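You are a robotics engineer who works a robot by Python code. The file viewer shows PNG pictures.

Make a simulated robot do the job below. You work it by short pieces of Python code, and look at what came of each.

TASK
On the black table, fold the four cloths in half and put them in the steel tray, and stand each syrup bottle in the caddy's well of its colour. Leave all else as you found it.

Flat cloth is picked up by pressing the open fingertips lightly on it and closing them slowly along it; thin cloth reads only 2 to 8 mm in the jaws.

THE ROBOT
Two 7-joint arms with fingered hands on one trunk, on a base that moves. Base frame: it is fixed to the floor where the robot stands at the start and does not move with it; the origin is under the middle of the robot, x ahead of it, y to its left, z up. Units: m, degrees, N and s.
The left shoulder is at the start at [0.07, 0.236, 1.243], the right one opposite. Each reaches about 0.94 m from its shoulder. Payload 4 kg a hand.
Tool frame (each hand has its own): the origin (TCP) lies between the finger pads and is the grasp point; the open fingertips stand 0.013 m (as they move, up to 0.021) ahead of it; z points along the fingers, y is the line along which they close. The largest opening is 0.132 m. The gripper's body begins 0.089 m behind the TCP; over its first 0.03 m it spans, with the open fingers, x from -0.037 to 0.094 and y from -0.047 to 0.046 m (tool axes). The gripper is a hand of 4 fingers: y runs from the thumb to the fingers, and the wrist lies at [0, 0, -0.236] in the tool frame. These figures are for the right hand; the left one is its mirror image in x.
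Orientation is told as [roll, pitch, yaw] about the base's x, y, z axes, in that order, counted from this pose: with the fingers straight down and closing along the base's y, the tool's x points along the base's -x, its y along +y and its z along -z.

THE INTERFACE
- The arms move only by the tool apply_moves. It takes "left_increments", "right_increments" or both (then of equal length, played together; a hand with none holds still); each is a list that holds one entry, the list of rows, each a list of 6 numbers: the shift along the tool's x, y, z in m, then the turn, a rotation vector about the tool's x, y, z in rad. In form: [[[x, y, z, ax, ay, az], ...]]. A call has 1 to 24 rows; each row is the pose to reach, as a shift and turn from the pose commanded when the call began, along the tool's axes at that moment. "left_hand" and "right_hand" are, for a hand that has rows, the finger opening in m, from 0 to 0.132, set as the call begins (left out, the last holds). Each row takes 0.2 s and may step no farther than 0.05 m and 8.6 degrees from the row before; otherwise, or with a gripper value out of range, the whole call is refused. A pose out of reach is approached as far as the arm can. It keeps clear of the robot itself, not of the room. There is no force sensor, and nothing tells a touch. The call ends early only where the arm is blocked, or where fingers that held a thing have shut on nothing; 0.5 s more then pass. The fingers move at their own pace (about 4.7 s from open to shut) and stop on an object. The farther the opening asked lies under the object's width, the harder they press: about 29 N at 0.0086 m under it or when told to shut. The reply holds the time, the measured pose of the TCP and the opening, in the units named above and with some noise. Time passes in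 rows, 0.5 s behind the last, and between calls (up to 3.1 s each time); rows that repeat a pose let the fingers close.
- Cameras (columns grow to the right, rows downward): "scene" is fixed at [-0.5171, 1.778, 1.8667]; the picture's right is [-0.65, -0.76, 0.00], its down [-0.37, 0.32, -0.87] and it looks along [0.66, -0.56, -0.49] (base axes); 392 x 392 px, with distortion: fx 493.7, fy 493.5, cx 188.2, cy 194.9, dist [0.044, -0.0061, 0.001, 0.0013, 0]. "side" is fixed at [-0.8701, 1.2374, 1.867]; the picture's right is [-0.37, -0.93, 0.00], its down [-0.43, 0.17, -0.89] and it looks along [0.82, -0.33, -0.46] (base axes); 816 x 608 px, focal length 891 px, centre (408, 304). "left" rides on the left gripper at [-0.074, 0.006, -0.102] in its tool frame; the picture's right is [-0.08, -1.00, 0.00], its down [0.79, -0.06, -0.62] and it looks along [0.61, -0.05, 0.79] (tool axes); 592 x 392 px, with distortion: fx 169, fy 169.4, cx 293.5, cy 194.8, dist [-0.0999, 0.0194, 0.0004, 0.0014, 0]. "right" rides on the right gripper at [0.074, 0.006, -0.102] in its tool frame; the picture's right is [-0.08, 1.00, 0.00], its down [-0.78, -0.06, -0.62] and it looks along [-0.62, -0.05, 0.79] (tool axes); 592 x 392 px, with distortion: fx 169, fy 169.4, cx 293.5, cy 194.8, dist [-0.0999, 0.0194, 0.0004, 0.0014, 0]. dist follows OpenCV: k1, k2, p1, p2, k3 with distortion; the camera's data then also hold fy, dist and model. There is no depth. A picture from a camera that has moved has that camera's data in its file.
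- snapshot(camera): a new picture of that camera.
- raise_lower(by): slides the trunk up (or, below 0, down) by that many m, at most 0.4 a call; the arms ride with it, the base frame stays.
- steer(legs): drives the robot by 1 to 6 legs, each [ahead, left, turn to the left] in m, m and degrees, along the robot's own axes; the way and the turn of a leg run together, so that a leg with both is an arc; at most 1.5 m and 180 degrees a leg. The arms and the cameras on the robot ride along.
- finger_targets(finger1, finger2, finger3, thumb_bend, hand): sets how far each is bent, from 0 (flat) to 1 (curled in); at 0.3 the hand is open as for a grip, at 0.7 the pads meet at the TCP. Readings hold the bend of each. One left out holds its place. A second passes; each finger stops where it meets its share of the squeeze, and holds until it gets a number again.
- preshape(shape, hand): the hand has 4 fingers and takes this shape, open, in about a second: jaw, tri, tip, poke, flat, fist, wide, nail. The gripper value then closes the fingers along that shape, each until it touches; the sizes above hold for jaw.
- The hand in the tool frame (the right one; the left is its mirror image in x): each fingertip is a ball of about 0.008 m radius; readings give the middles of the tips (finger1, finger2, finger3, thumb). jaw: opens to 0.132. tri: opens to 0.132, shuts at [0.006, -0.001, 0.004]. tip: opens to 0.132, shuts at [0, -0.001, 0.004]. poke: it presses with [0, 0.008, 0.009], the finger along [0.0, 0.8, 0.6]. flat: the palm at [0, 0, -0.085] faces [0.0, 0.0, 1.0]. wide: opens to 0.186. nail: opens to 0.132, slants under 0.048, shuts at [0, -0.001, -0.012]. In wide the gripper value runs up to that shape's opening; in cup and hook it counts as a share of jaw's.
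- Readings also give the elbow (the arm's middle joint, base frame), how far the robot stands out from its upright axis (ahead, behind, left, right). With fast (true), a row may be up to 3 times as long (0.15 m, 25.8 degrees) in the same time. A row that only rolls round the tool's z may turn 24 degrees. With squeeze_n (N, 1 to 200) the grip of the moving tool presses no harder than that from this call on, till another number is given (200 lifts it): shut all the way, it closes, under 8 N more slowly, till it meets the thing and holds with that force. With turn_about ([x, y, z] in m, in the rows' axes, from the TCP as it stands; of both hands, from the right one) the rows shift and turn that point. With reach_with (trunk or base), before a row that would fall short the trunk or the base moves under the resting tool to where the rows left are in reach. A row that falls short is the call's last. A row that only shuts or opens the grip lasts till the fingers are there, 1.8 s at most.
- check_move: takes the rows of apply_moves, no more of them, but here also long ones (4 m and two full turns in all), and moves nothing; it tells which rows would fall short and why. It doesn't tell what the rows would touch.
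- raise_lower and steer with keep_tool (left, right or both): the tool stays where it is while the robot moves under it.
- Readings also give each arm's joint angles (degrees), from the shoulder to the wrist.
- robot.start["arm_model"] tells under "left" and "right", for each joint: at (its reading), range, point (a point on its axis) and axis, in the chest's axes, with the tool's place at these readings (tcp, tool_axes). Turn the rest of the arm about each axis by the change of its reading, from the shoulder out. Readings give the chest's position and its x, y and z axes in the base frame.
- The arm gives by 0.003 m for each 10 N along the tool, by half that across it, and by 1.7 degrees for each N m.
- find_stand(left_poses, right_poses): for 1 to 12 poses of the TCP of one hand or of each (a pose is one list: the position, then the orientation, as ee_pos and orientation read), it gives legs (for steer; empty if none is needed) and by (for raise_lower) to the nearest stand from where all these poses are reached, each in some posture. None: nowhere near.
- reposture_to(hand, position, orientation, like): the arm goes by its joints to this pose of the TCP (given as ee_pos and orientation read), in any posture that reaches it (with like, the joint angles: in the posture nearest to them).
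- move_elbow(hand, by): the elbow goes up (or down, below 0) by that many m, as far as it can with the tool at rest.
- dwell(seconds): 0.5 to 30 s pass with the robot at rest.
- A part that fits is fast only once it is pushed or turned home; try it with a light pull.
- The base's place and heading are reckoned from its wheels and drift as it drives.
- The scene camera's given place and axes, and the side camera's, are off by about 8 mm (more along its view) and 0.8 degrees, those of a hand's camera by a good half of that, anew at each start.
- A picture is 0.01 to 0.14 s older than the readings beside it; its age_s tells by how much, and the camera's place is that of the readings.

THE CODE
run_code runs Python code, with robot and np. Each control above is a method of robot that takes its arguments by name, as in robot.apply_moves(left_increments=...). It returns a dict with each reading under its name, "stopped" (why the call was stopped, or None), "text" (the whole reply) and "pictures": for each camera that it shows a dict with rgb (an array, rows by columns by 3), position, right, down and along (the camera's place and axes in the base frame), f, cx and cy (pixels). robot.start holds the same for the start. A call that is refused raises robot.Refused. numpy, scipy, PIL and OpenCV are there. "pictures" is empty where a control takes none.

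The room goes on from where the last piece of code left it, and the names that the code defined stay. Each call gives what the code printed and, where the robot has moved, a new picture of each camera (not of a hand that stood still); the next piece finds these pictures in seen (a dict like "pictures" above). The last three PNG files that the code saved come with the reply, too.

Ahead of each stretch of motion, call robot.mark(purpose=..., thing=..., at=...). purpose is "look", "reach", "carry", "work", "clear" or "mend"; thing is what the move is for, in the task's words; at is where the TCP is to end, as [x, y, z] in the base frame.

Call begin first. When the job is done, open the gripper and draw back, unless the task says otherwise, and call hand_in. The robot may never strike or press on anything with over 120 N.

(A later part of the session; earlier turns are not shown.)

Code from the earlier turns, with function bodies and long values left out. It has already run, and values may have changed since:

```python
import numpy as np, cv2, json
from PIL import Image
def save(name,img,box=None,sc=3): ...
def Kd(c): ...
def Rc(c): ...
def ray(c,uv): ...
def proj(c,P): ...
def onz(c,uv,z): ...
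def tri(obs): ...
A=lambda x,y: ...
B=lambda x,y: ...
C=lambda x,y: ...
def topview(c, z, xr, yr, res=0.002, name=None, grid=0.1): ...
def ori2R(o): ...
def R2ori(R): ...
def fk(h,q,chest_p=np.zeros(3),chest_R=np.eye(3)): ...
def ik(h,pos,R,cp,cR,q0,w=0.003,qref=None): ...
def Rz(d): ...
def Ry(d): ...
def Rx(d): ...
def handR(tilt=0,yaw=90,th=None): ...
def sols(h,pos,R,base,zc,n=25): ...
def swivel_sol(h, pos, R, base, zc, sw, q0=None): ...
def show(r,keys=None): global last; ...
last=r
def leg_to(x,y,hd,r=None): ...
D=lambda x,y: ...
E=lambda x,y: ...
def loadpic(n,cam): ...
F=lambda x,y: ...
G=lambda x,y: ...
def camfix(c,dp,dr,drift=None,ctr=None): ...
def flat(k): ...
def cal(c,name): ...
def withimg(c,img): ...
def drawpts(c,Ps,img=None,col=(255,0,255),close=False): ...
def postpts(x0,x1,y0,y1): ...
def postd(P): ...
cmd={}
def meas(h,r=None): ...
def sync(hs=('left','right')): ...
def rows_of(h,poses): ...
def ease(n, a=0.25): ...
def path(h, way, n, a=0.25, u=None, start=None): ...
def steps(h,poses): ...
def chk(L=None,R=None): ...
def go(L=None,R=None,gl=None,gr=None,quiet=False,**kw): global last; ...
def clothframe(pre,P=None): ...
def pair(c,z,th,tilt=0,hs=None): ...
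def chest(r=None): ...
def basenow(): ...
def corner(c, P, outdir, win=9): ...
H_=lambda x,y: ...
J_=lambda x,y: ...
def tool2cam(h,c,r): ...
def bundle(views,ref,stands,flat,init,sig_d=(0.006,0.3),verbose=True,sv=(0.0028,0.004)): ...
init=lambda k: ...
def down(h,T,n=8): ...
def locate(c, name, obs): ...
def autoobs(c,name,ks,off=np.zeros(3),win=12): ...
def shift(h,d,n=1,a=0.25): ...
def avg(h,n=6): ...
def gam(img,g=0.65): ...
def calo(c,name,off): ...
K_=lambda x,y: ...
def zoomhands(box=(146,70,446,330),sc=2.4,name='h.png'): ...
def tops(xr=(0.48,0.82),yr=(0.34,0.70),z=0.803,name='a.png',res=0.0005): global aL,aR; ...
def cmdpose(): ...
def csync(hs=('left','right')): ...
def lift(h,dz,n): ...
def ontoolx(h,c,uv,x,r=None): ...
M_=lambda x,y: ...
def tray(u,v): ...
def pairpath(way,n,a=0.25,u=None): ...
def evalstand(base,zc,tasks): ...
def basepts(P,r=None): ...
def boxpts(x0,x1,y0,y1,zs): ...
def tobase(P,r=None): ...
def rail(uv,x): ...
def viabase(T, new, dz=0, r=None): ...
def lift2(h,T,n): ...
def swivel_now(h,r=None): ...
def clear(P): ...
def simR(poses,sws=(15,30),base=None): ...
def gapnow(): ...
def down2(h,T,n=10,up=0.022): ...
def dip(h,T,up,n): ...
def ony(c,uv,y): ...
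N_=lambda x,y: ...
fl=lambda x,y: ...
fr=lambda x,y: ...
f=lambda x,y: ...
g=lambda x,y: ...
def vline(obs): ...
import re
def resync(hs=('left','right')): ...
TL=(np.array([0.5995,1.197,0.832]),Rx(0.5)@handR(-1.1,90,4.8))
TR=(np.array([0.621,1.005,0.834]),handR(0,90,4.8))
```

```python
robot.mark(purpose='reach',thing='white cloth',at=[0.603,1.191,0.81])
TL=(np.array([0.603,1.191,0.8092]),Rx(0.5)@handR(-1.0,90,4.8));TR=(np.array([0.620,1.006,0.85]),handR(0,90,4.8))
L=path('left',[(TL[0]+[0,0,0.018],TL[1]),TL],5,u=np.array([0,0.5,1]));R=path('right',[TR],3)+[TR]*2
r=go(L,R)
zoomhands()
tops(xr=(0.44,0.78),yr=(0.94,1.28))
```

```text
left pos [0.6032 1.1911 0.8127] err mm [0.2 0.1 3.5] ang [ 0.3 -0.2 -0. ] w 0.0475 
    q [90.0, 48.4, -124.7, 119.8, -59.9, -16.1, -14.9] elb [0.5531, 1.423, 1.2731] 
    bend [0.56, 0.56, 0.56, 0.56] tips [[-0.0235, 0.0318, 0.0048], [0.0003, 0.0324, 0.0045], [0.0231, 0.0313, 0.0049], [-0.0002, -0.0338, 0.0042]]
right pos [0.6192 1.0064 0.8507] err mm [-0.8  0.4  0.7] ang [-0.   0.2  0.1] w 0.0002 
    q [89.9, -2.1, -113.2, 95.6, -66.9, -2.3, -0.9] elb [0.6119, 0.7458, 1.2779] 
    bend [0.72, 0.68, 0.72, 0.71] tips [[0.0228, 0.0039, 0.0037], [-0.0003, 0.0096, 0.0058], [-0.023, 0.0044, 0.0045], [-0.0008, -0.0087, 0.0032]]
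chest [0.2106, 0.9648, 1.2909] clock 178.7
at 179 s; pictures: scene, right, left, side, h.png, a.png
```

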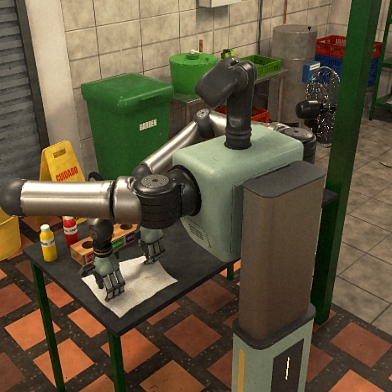

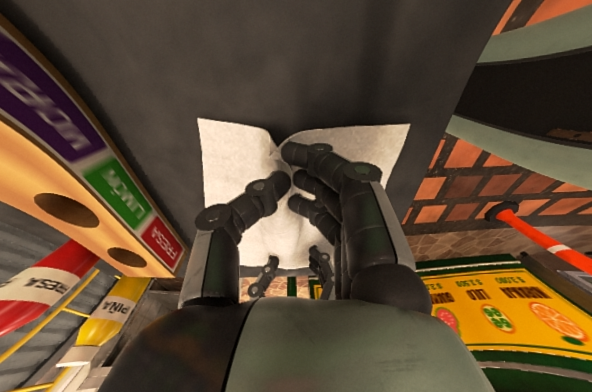

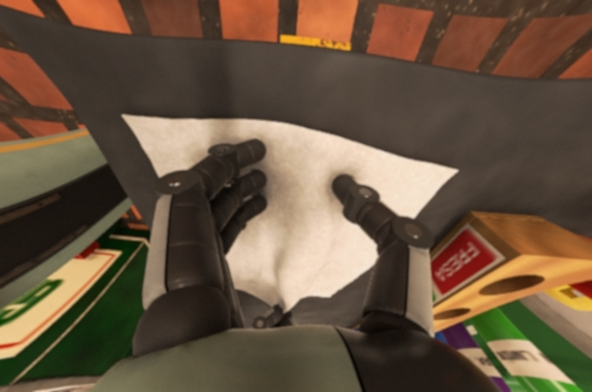

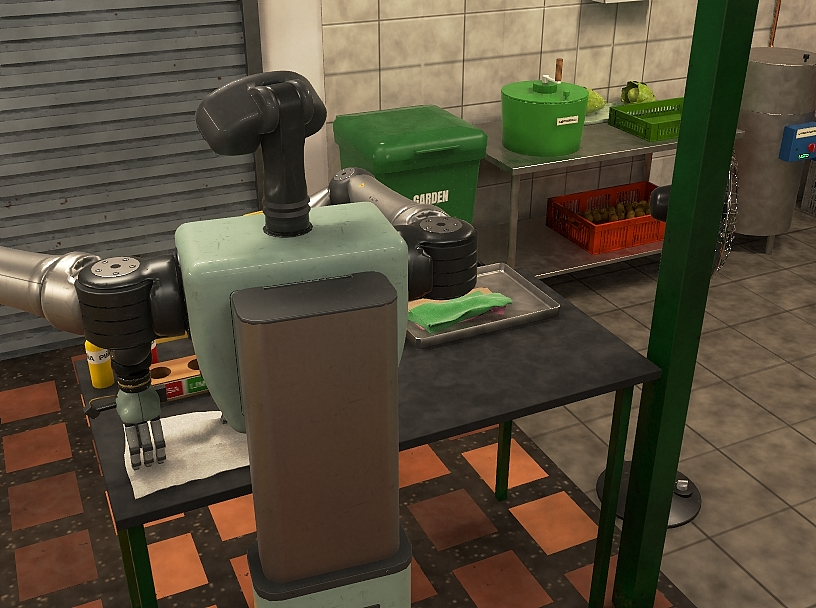

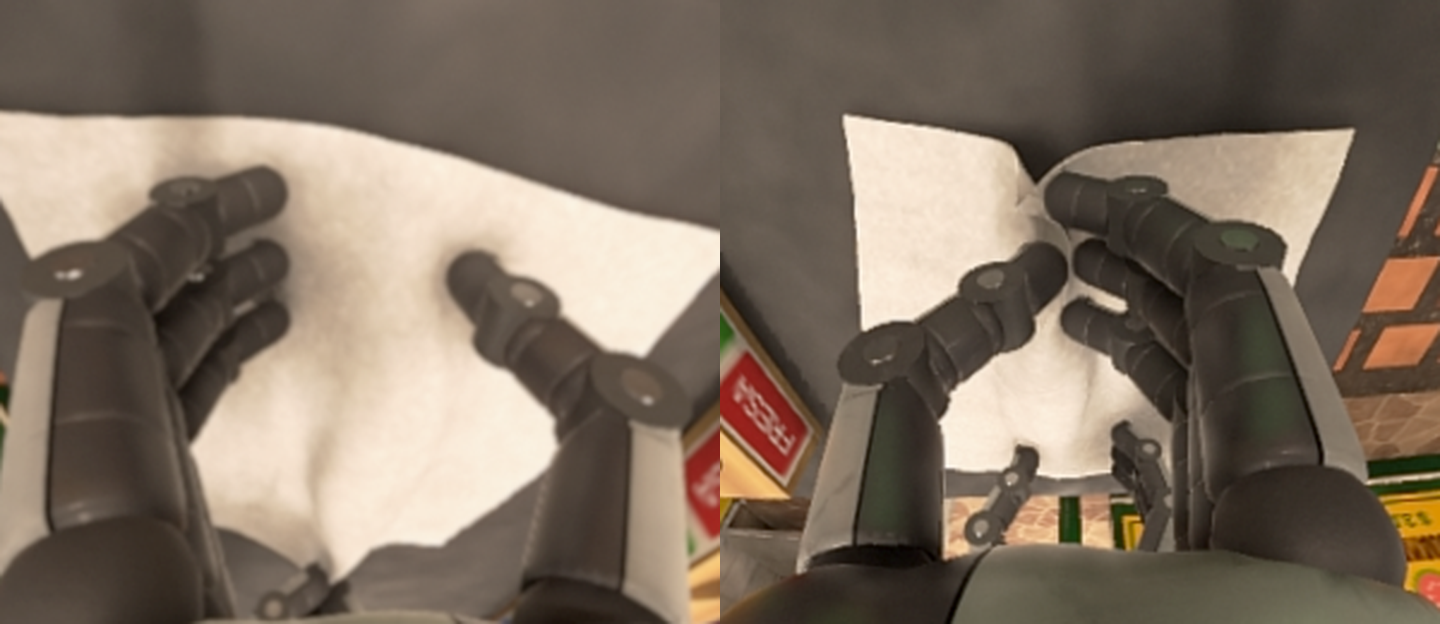

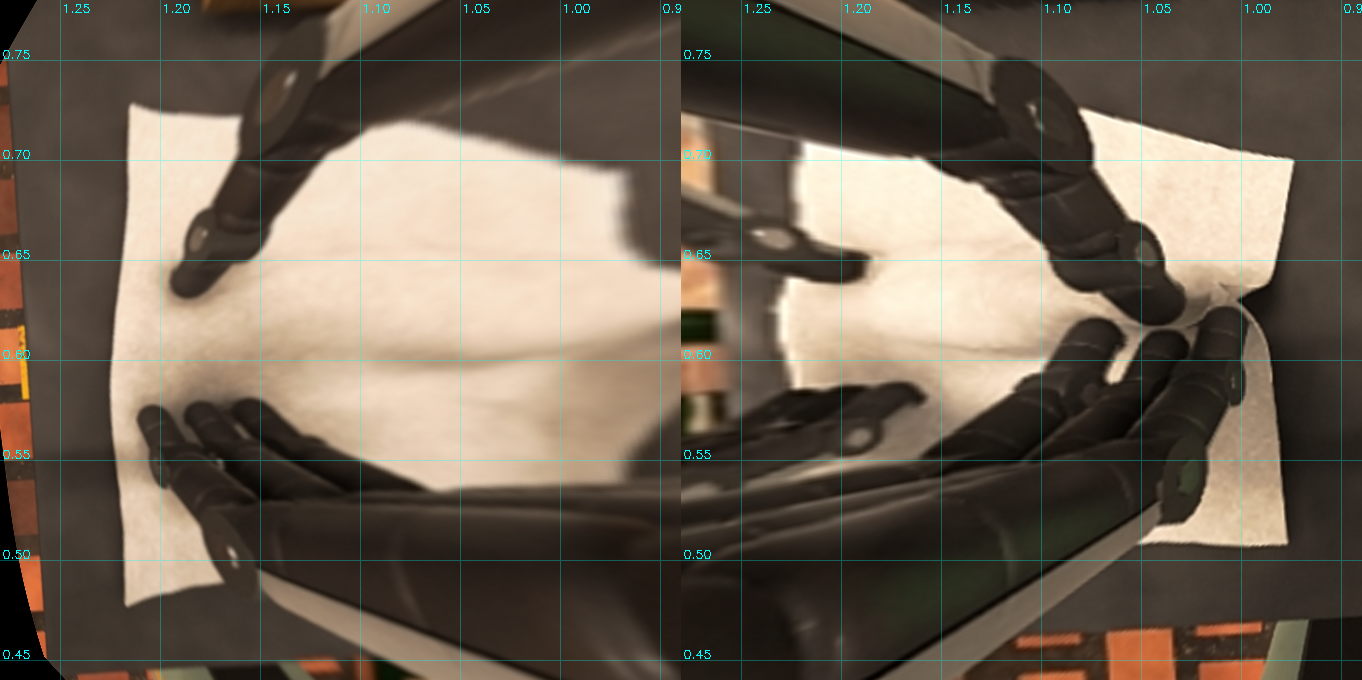

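```python
r=go([cmd['left']]*3,None,0.026,squeeze_n=25)
for i in range(4): robot.snapshot(camera='left')
zoomhands()
tops(xr=(0.44,0.78),yr=(0.94,1.28))
```

```text
left pos [0.6033 1.1908 0.8111] err mm [ 0.3 -0.2  1.9] ang [ 0.2 -0.  -0. ] w 0.0163 
    q [89.8, 48.3, -124.7, 119.6, -59.7, -16.0, -15.1] elb [0.553, 1.4231, 1.272] 
    bend [0.68, 0.69, 0.67, 0.67] tips [[-0.0231, 0.0115, 0.0033], [-0.0004, 0.0116, 0.0017], [0.0229, 0.0138, 0.0037], [0.0004, -0.0095, -0.0004]]
chest [0.2109, 0.965, 1.2907] clock 180.2
at 181 s; pictures: scene, left, side, h.png, a.png
```

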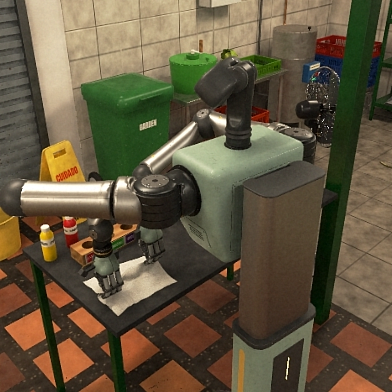

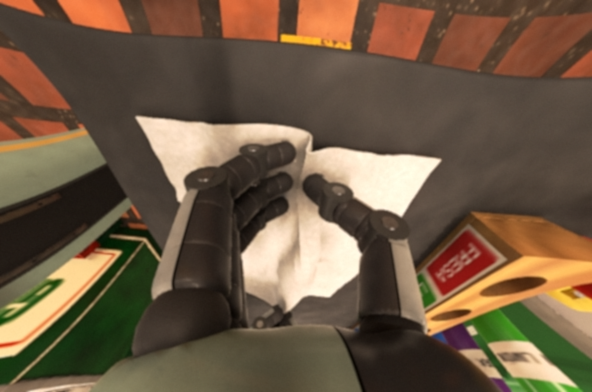

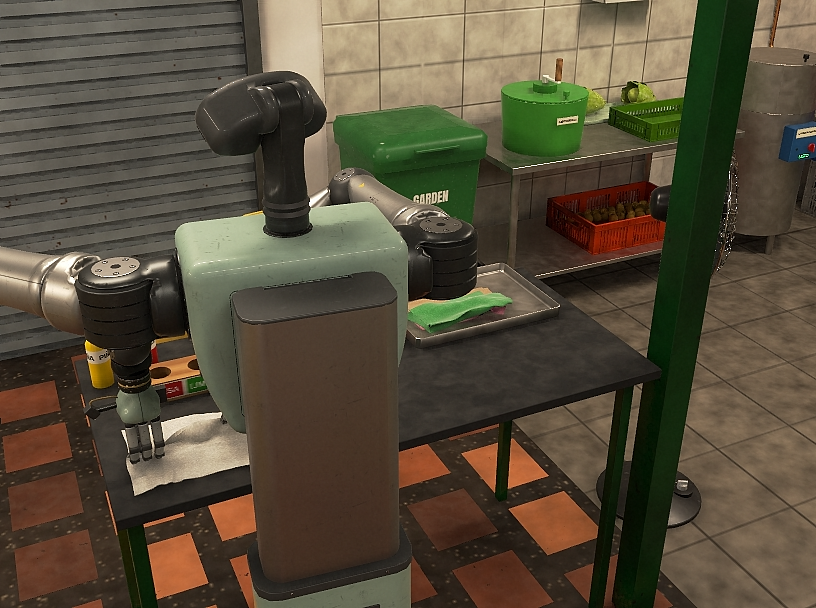

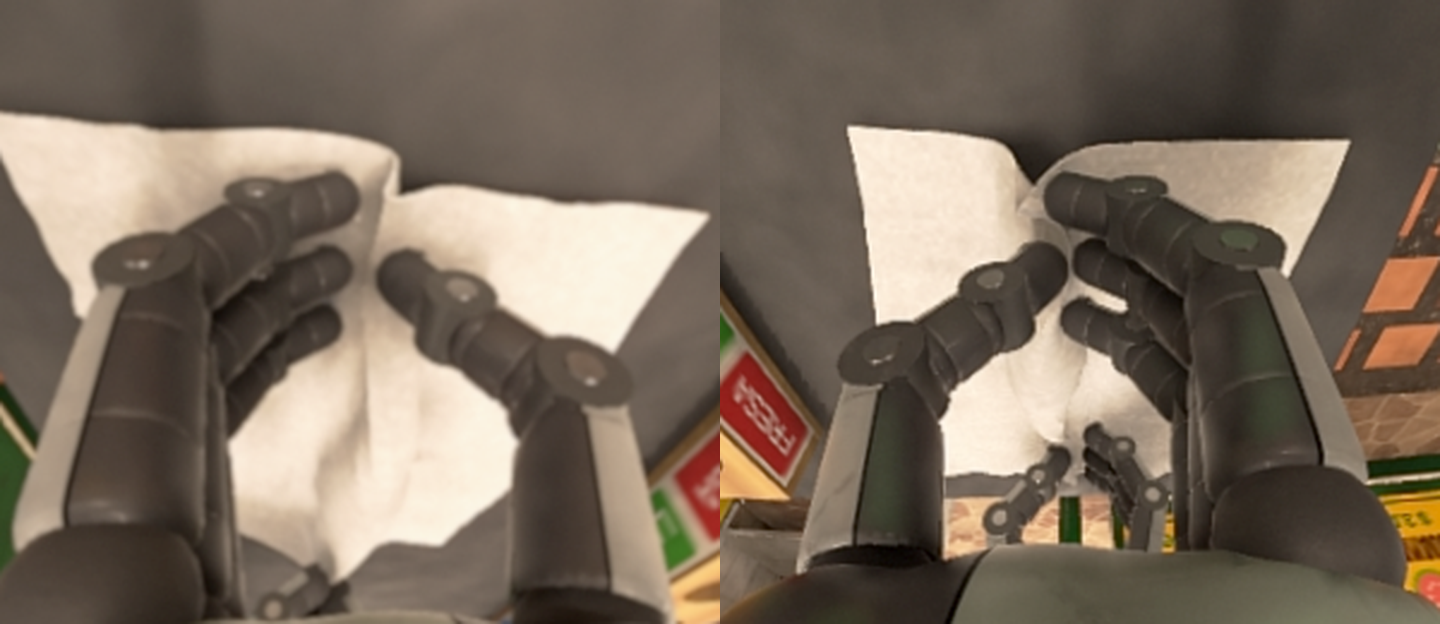

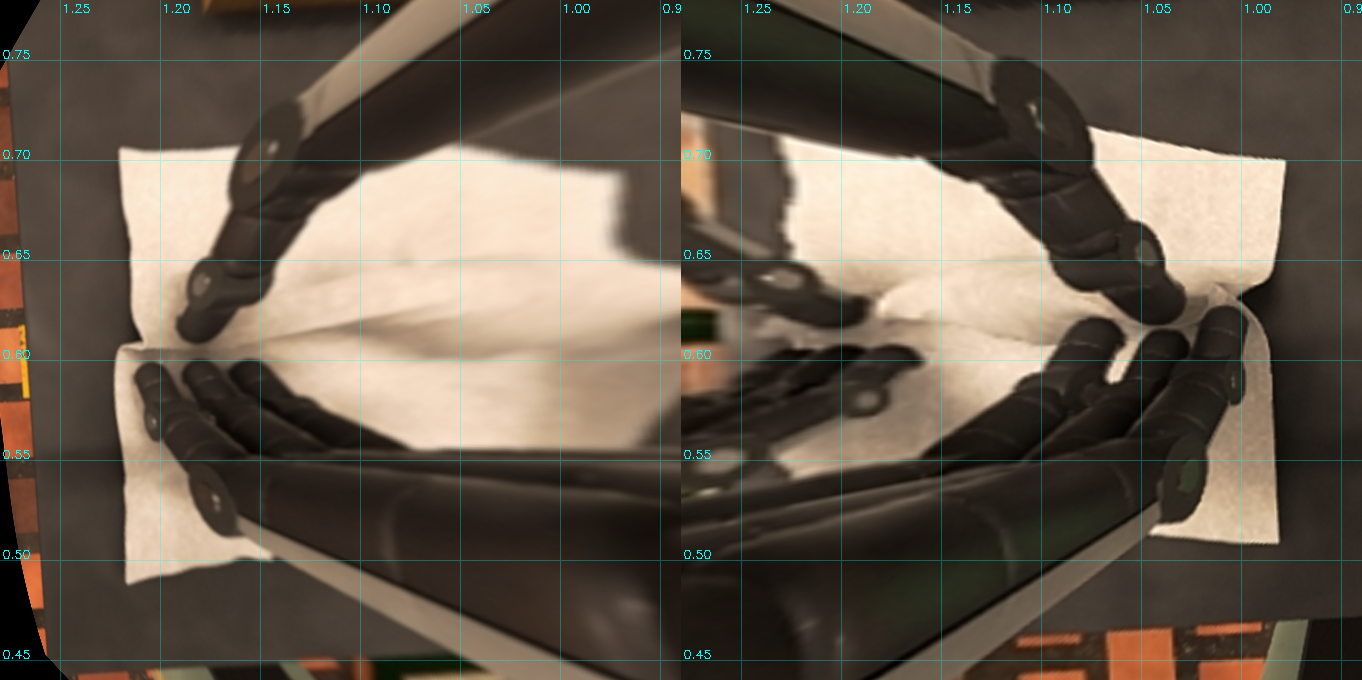

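```python
T=(np.array([0.603,1.191,0.8115]),Rx(0.3)@handR(-0.7,90,4.8))
r=go([T]*2,None,0.0,squeeze_n=7)
HS=0.092
robot.mark(purpose='work',thing='white cloth',at=[0.612,1.09,0.89])
TL,TR=pair((0.611,1.098),0.885,5.0,0)
r=go(lift2('left',TL,7),[cmd['right']]*3+path('right',[TR],4))
zoomhands()
```

```text
left pos [0.602  1.1905 0.8124] err mm [-1.  -0.5  0.9] ang [-0.1  0.   0. ] w 0.0091 
    q [89.9, 49.0, -124.7, 120.2, -59.4, -16.3, -15.3] elb [0.551, 1.4259, 1.2731] 
    bend [0.69, 0.69, 0.68, 0.68] tips [[-0.023, 0.0099, 0.0041], [0.0, 0.0088, 0.0038], [0.0236, 0.0126, 0.0045], [0.0006, -0.0076, 0.0014]]
chest [0.211, 0.9649, 1.2907] clock 181.6
STOPPED stopped in row 7 (left hand): the held thing left the tool; the commanded pose is now the measured one
left pos [0.6027 1.1898 0.8837] err mm [-0.3  0.2 -1.3] ang [0.  0.  0.3] w 0.0 
    q [98.8, 52.2, -121.5, 128.3, -67.1, -10.7, -9.0] elb [0.538, 1.4391, 1.3121] 
    bend [0.72, 0.7, 0.72, 0.7] tips [[-0.0233, 0.0033, 0.0034], [-0.0004, 0.0073, 0.0056], [0.0227, 0.0036, 0.0043], [0.0006, -0.0062, 0.0031]]
right pos [0.6191 1.0064 0.8826] err mm [ 0.1  0.  -2.4] ang [ 0.1  0.2 -0.1] w 0.0002 
    q [92.7, -1.0, -110.3, 98.4, -69.3, -0.2, 0.8] elb [0.6119, 0.741, 1.298] 
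    bend [0.72, 0.68, 0.72, 0.71] tips [[0.0228, 0.0039, 0.0037], [-0.0003, 0.0096, 0.0058], [-0.023, 0.0044, 0.0045], [-0.0008, -0.0087, 0.0032]]
chest [0.2115, 0.9651, 1.2918] clock 183.3
at 183 s; pictures: scene, right, left, side, h.png
```

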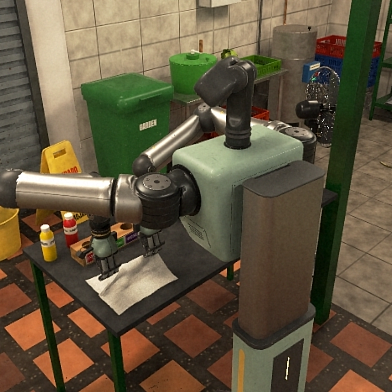

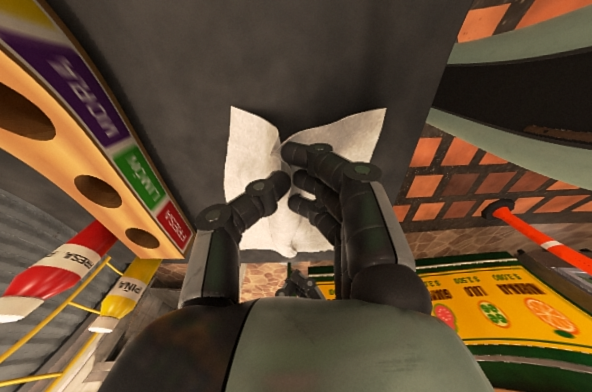

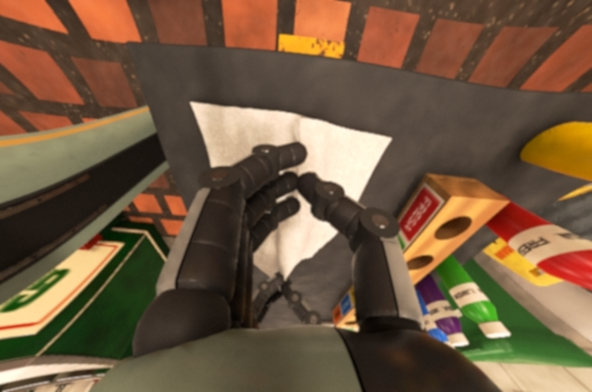

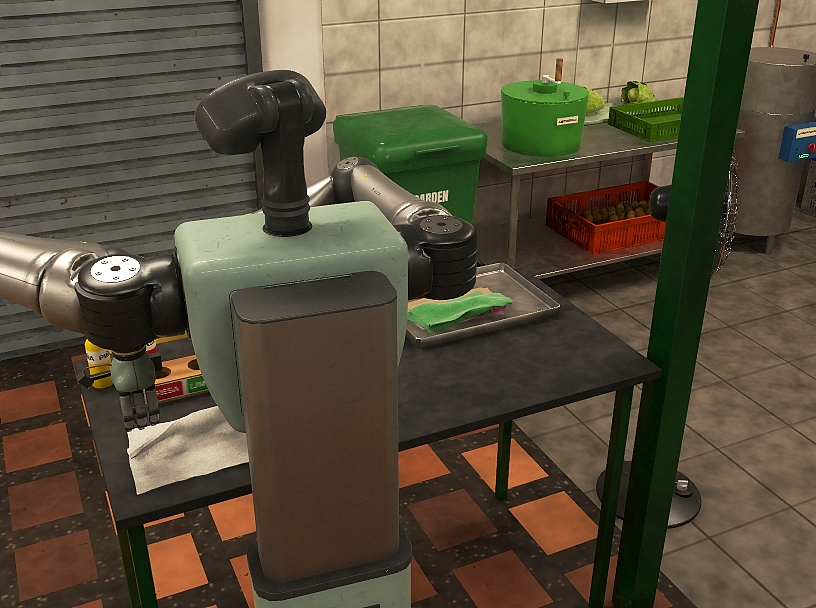

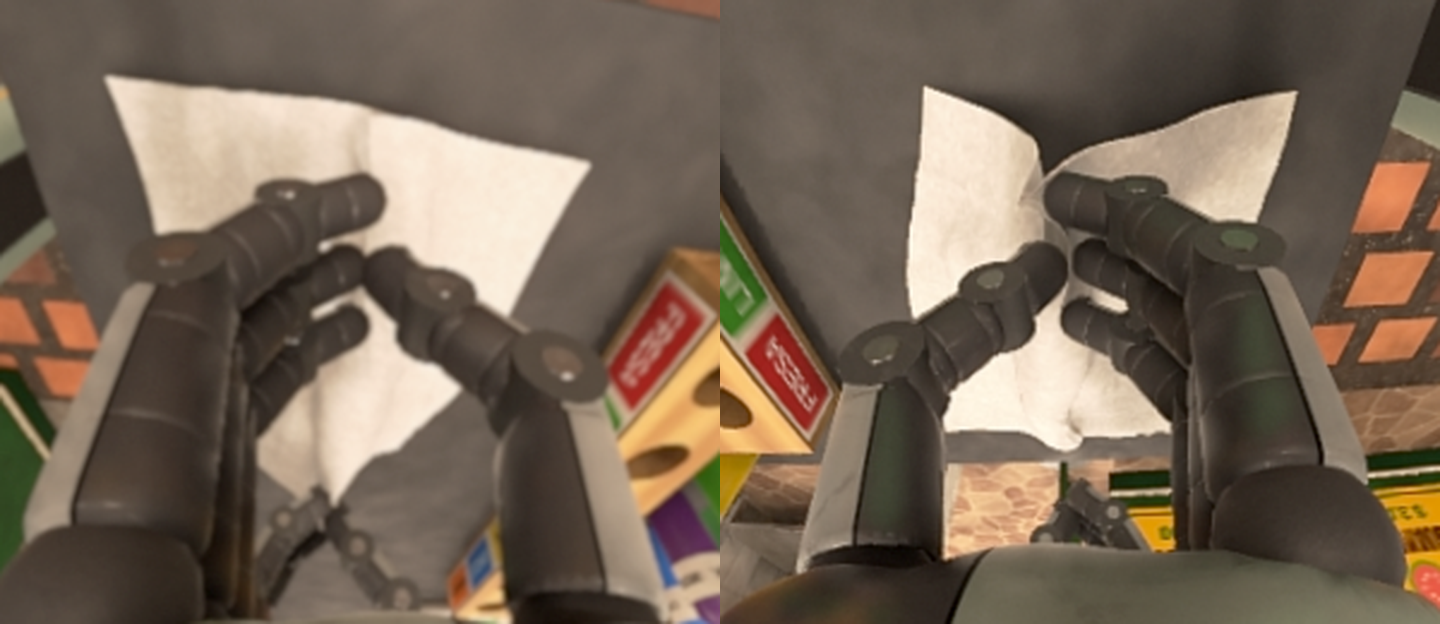

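```python
resync()
tops(xr=(0.44,0.78),yr=(0.94,1.28))
sd3=avg('side',5);sc3=avg('scene',6)
a=Image.fromarray(sd3['rgb']).crop((110,390,260,510)).resize((900,720),Image.LANCZOS)
b=Image.fromarray(sc3['rgb']).crop((75,240,190,332)).resize((900,720),Image.LANCZOS)
Image.fromarray(np.hstack([np.array(a),np.array(b)])).save('b.png')
```

```text
left commanded ~ [0.6028 1.1893 0.8828] was [0.603  1.1896 0.885 ]
right commanded ~ [0.6188 1.0059 0.882 ] was [0.619  1.0064 0.885 ]
at 183 s; pictures: scene, side, a.png, b.png
```

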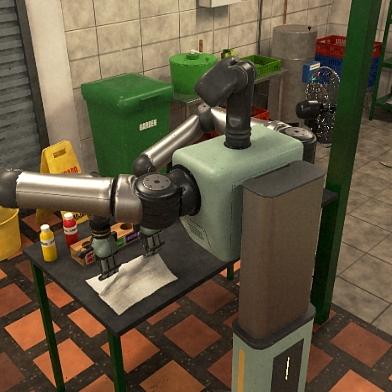

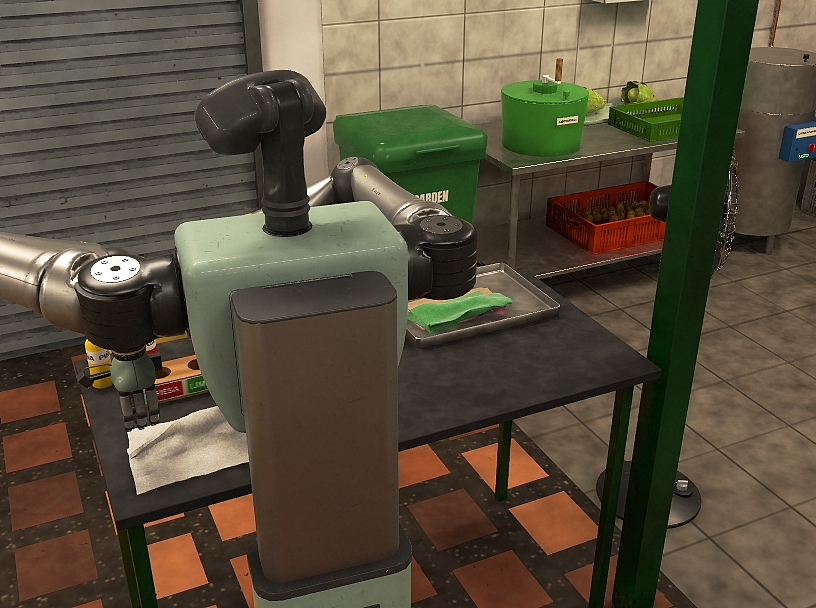

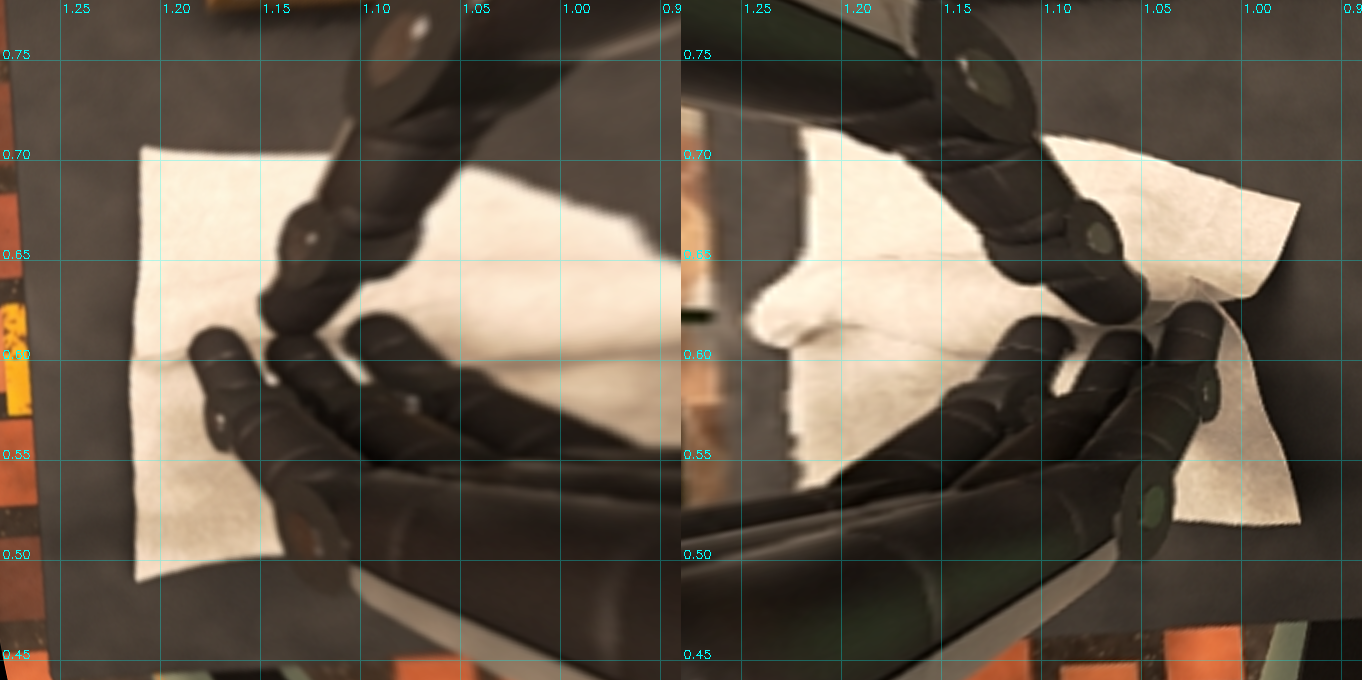

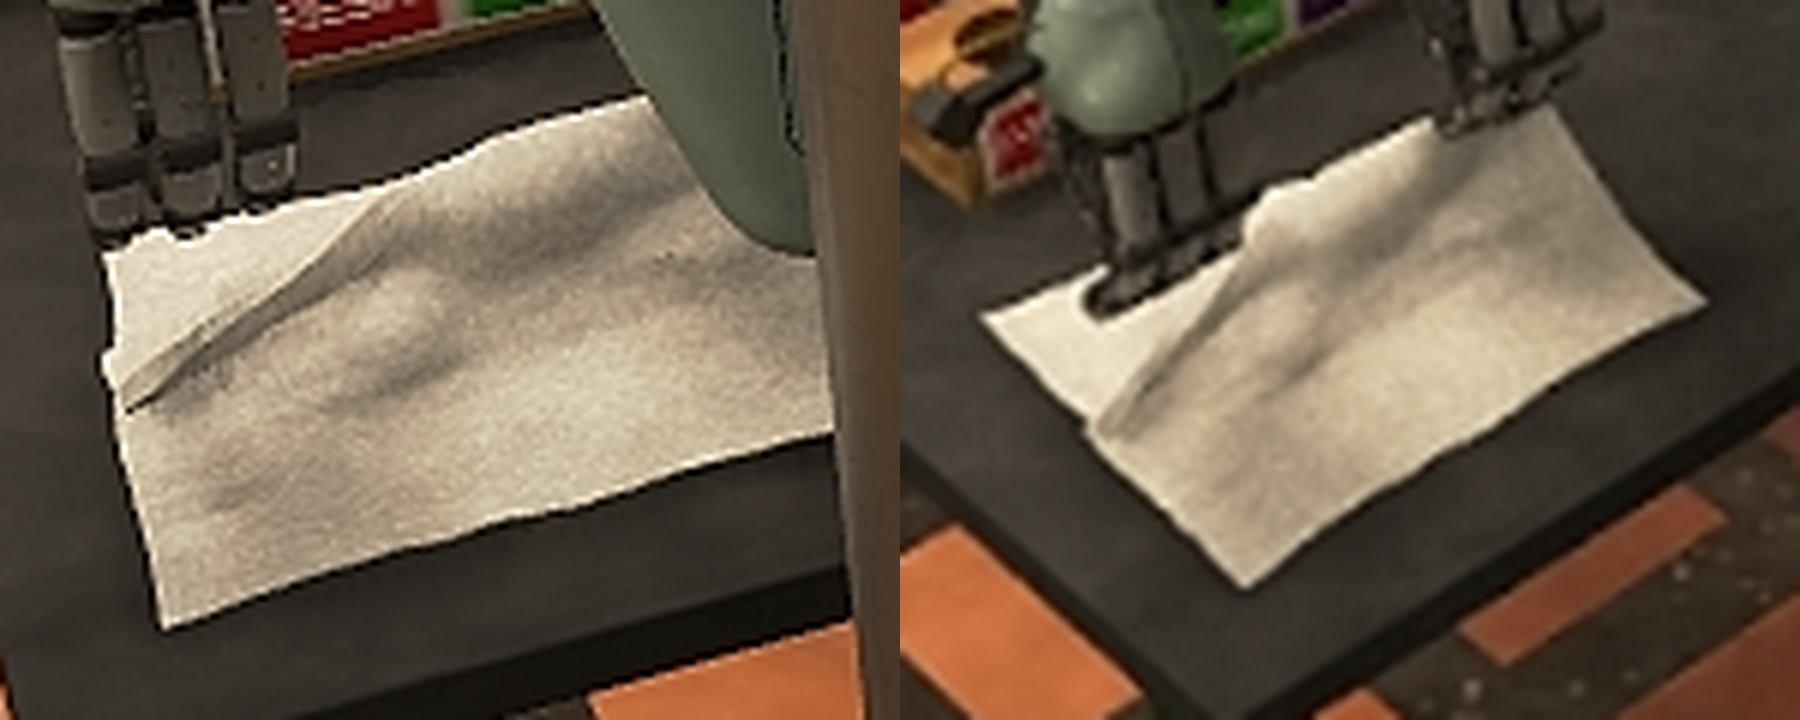

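```python
robot.mark(purpose='mend',thing='white cloth',at=[0.5975,1.183,0.81])
TL=(np.array([0.5975,1.183,0.8092]),Rx(0.3)@handR(-1.0,90,3))
L=path('left',[(TL[0]+[0,0,0.03],TL[1]),TL],10,u=np.array([0,0.68,1]))
r=go(L,None,0.05,squeeze_n=20)
zoomhands()
tops(xr=(0.44,0.78),yr=(0.94,1.28))
```

```text
left pos [0.5978 1.1831 0.8128] err mm [0.3 0.1 3.6] ang [ 0.2 -0.1  0.1] w 0.05 
    q [88.8, 47.8, -123.6, 120.5, -60.4, -16.9, -15.3] elb [0.5551, 1.42, 1.2699] 
    bend [0.55, 0.55, 0.55, 0.55] tips [[-0.0232, 0.0331, 0.0054], [0.0001, 0.0324, 0.005], [0.023, 0.034, 0.0042], [-0.0003, -0.0338, 0.0042]]
chest [0.2107, 0.9649, 1.2918] clock 185.8
at 186 s; pictures: scene, left, side, h.png, a.png
```

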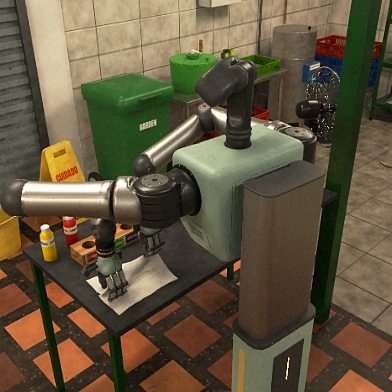

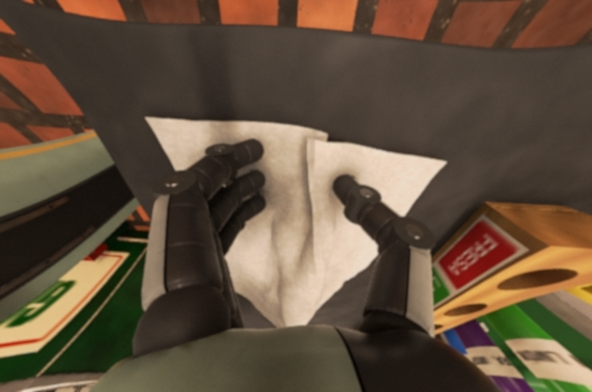

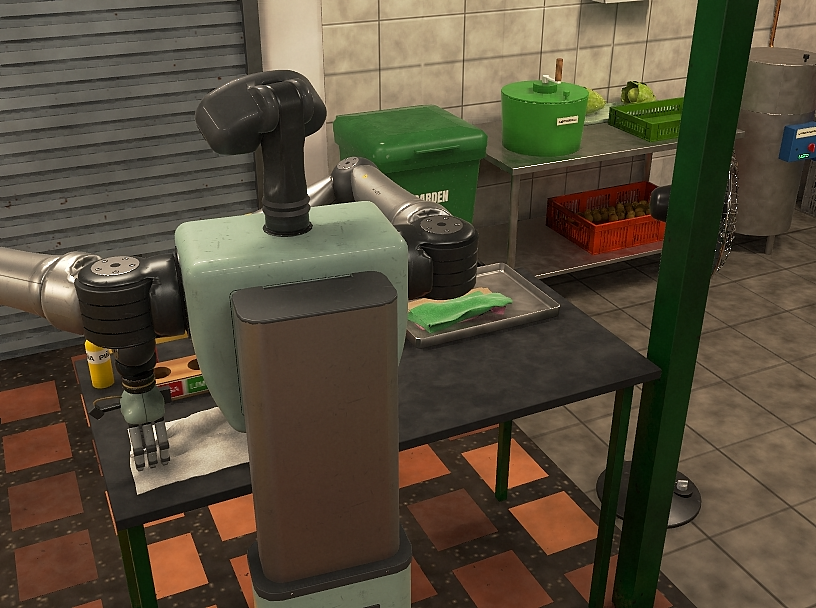

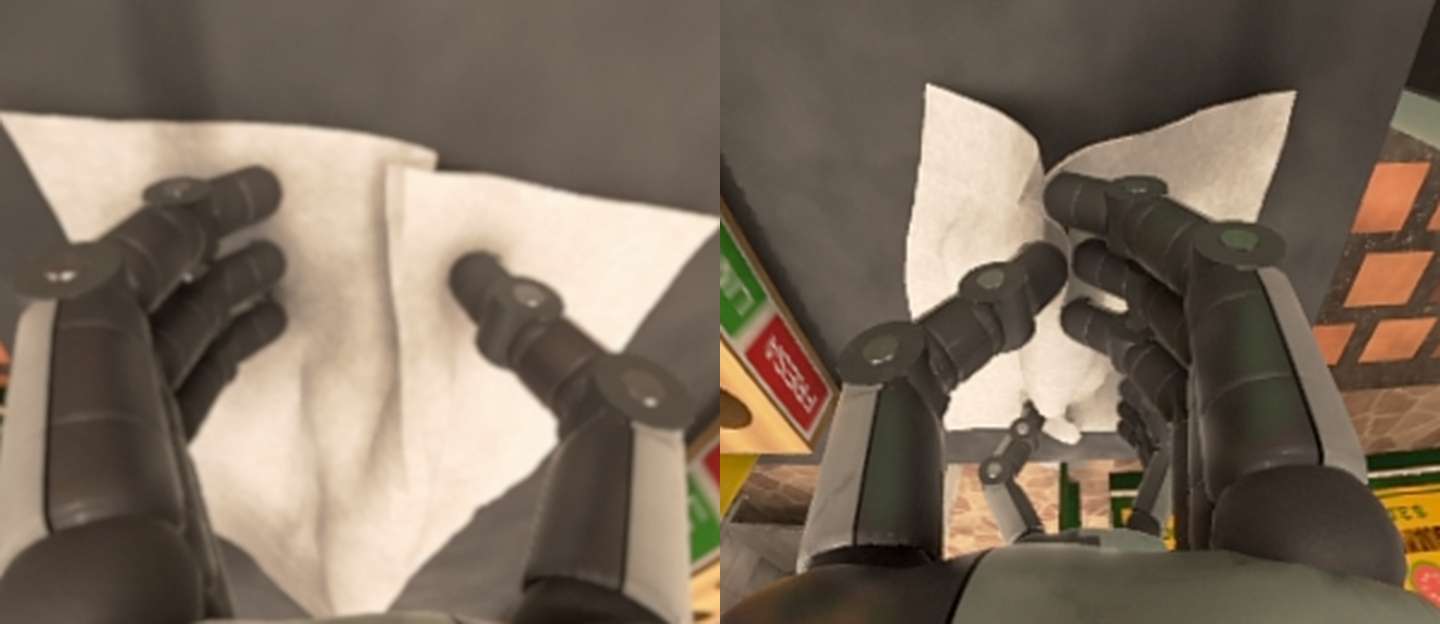

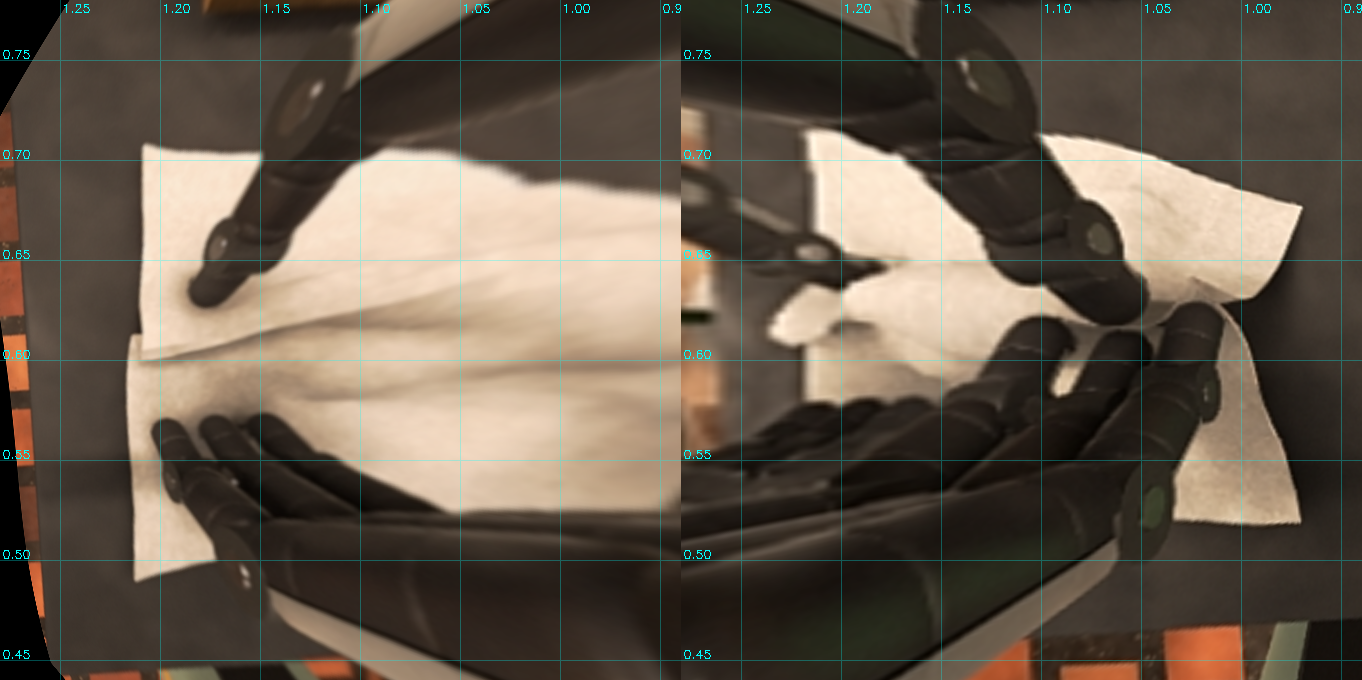

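```python
T=(np.array([0.5975,1.183,0.8102]),Rx(0.3)@handR(-1.0,90,3))
r=go([T]*3,None,0.026,squeeze_n=14)
for i in range(4): robot.snapshot(camera='left')
zoomhands()
tops(xr=(0.44,0.78),yr=(0.94,1.28))
```

```text
left pos [0.5963 1.1829 0.8119] err mm [-1.2 -0.1  1.7] ang [-0.   0.2 -0.1] w 0.0285 
    q [88.7, 47.9, -123.6, 120.4, -60.3, -16.6, -15.7] elb [0.555, 1.4209, 1.269] 
    bend [0.64, 0.64, 0.61, 0.63] tips [[-0.0236, 0.0195, 0.0038], [-0.0007, 0.0182, 0.0031], [0.0232, 0.0242, 0.0039], [0.0003, -0.0139, 0.0001]]
chest [0.2106, 0.9648, 1.2916] clock 186.9
at 188 s; pictures: scene, left, side, h.png, a.png
```

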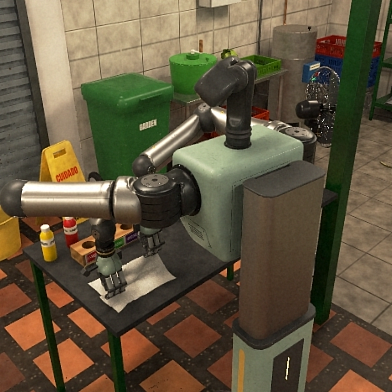

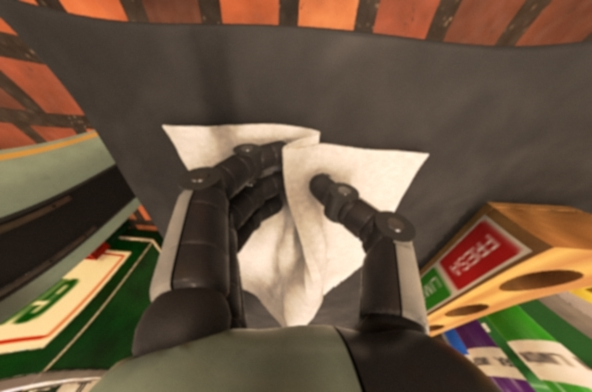

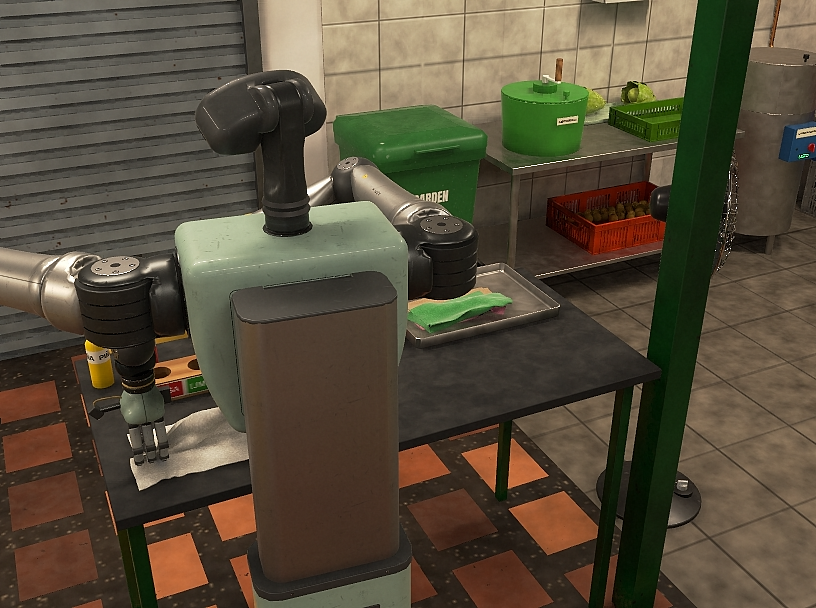

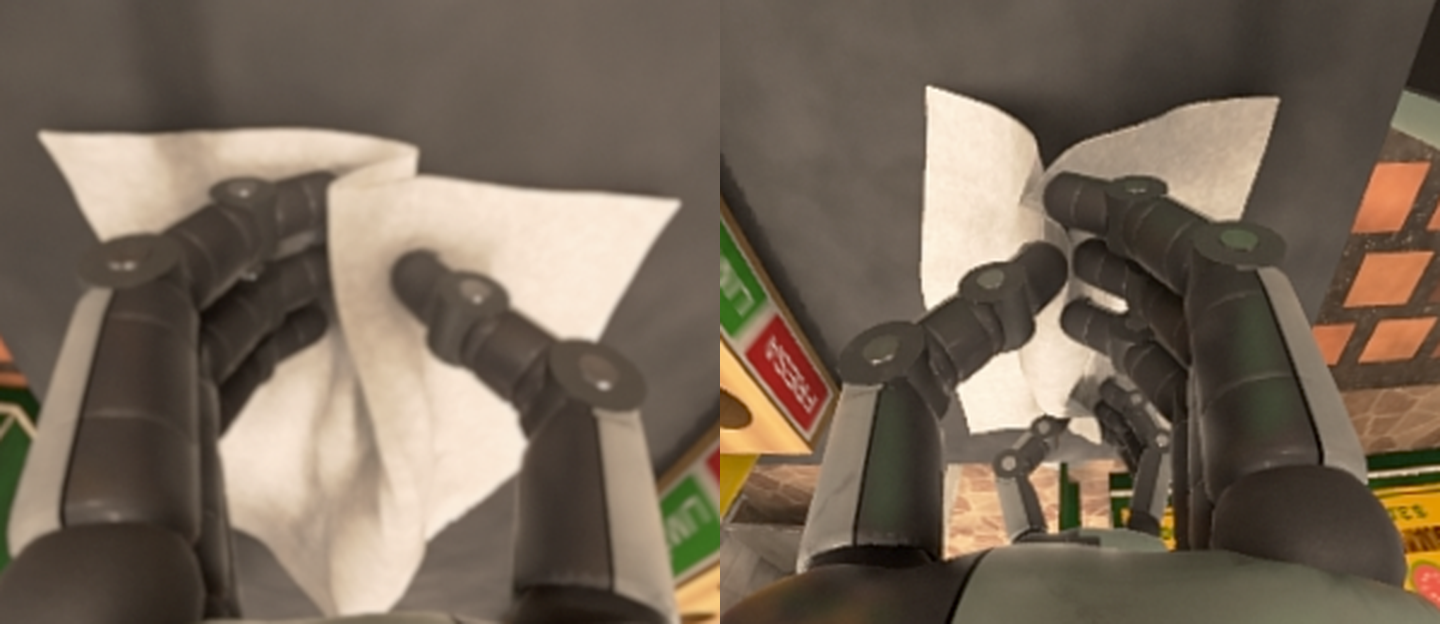

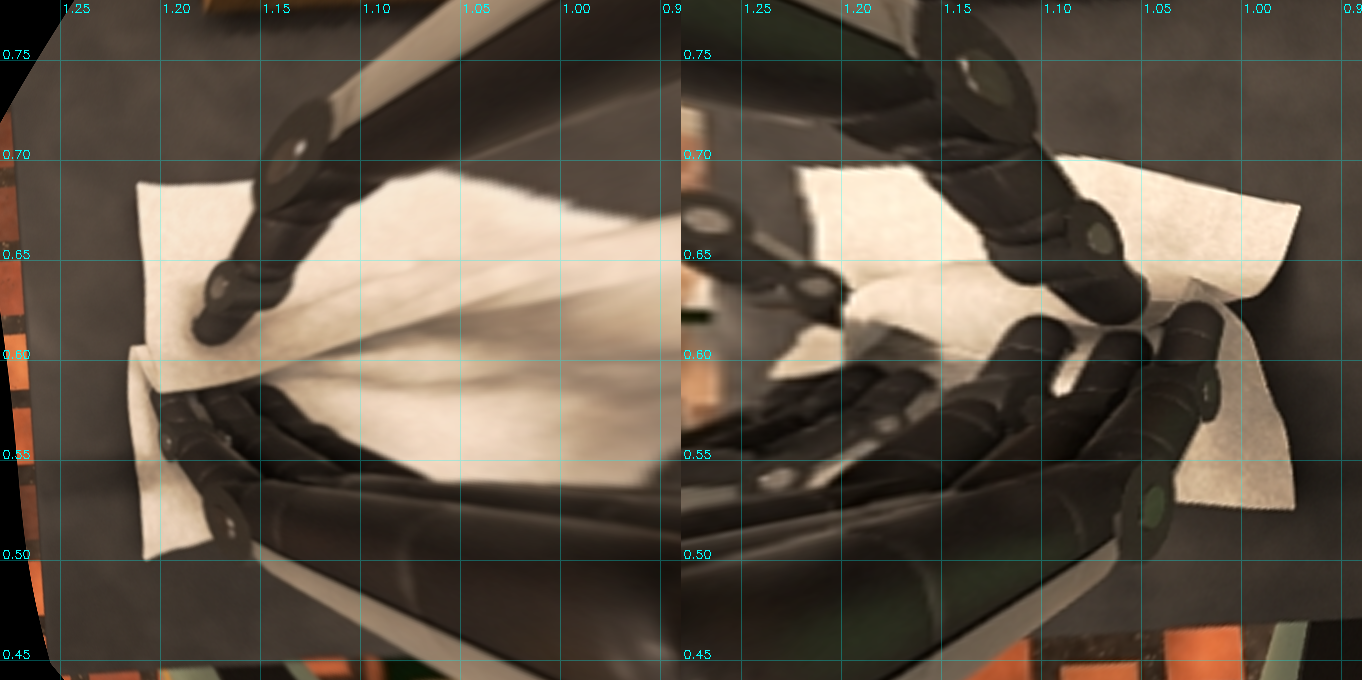

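```python
T=(np.array([0.597,1.183,0.8115]),Rx(0.2)@handR(-0.7,90,3))
r=go([T]*4,None,0.0,squeeze_n=7)
for i in range(3): robot.snapshot(camera='left')
zoomhands()
```

```text
left pos [0.5967 1.1834 0.8124] err mm [-0.3  0.4  0.9] ang [ 0.  -0.2 -0.1] w 0.0137 
    q [88.7, 48.3, -123.7, 121.0, -60.2, -17.5, -15.6] elb [0.5539, 1.4221, 1.269] 
    bend [0.68, 0.68, 0.67, 0.67] tips [[-0.0237, 0.0127, 0.0042], [0.0001, 0.0119, 0.0041], [0.0232, 0.013, 0.0044], [0.0003, -0.011, 0.0016]]
chest [0.2114, 0.965, 1.2919] clock 189.1
at 189 s; pictures: scene, left, side, h.png
```

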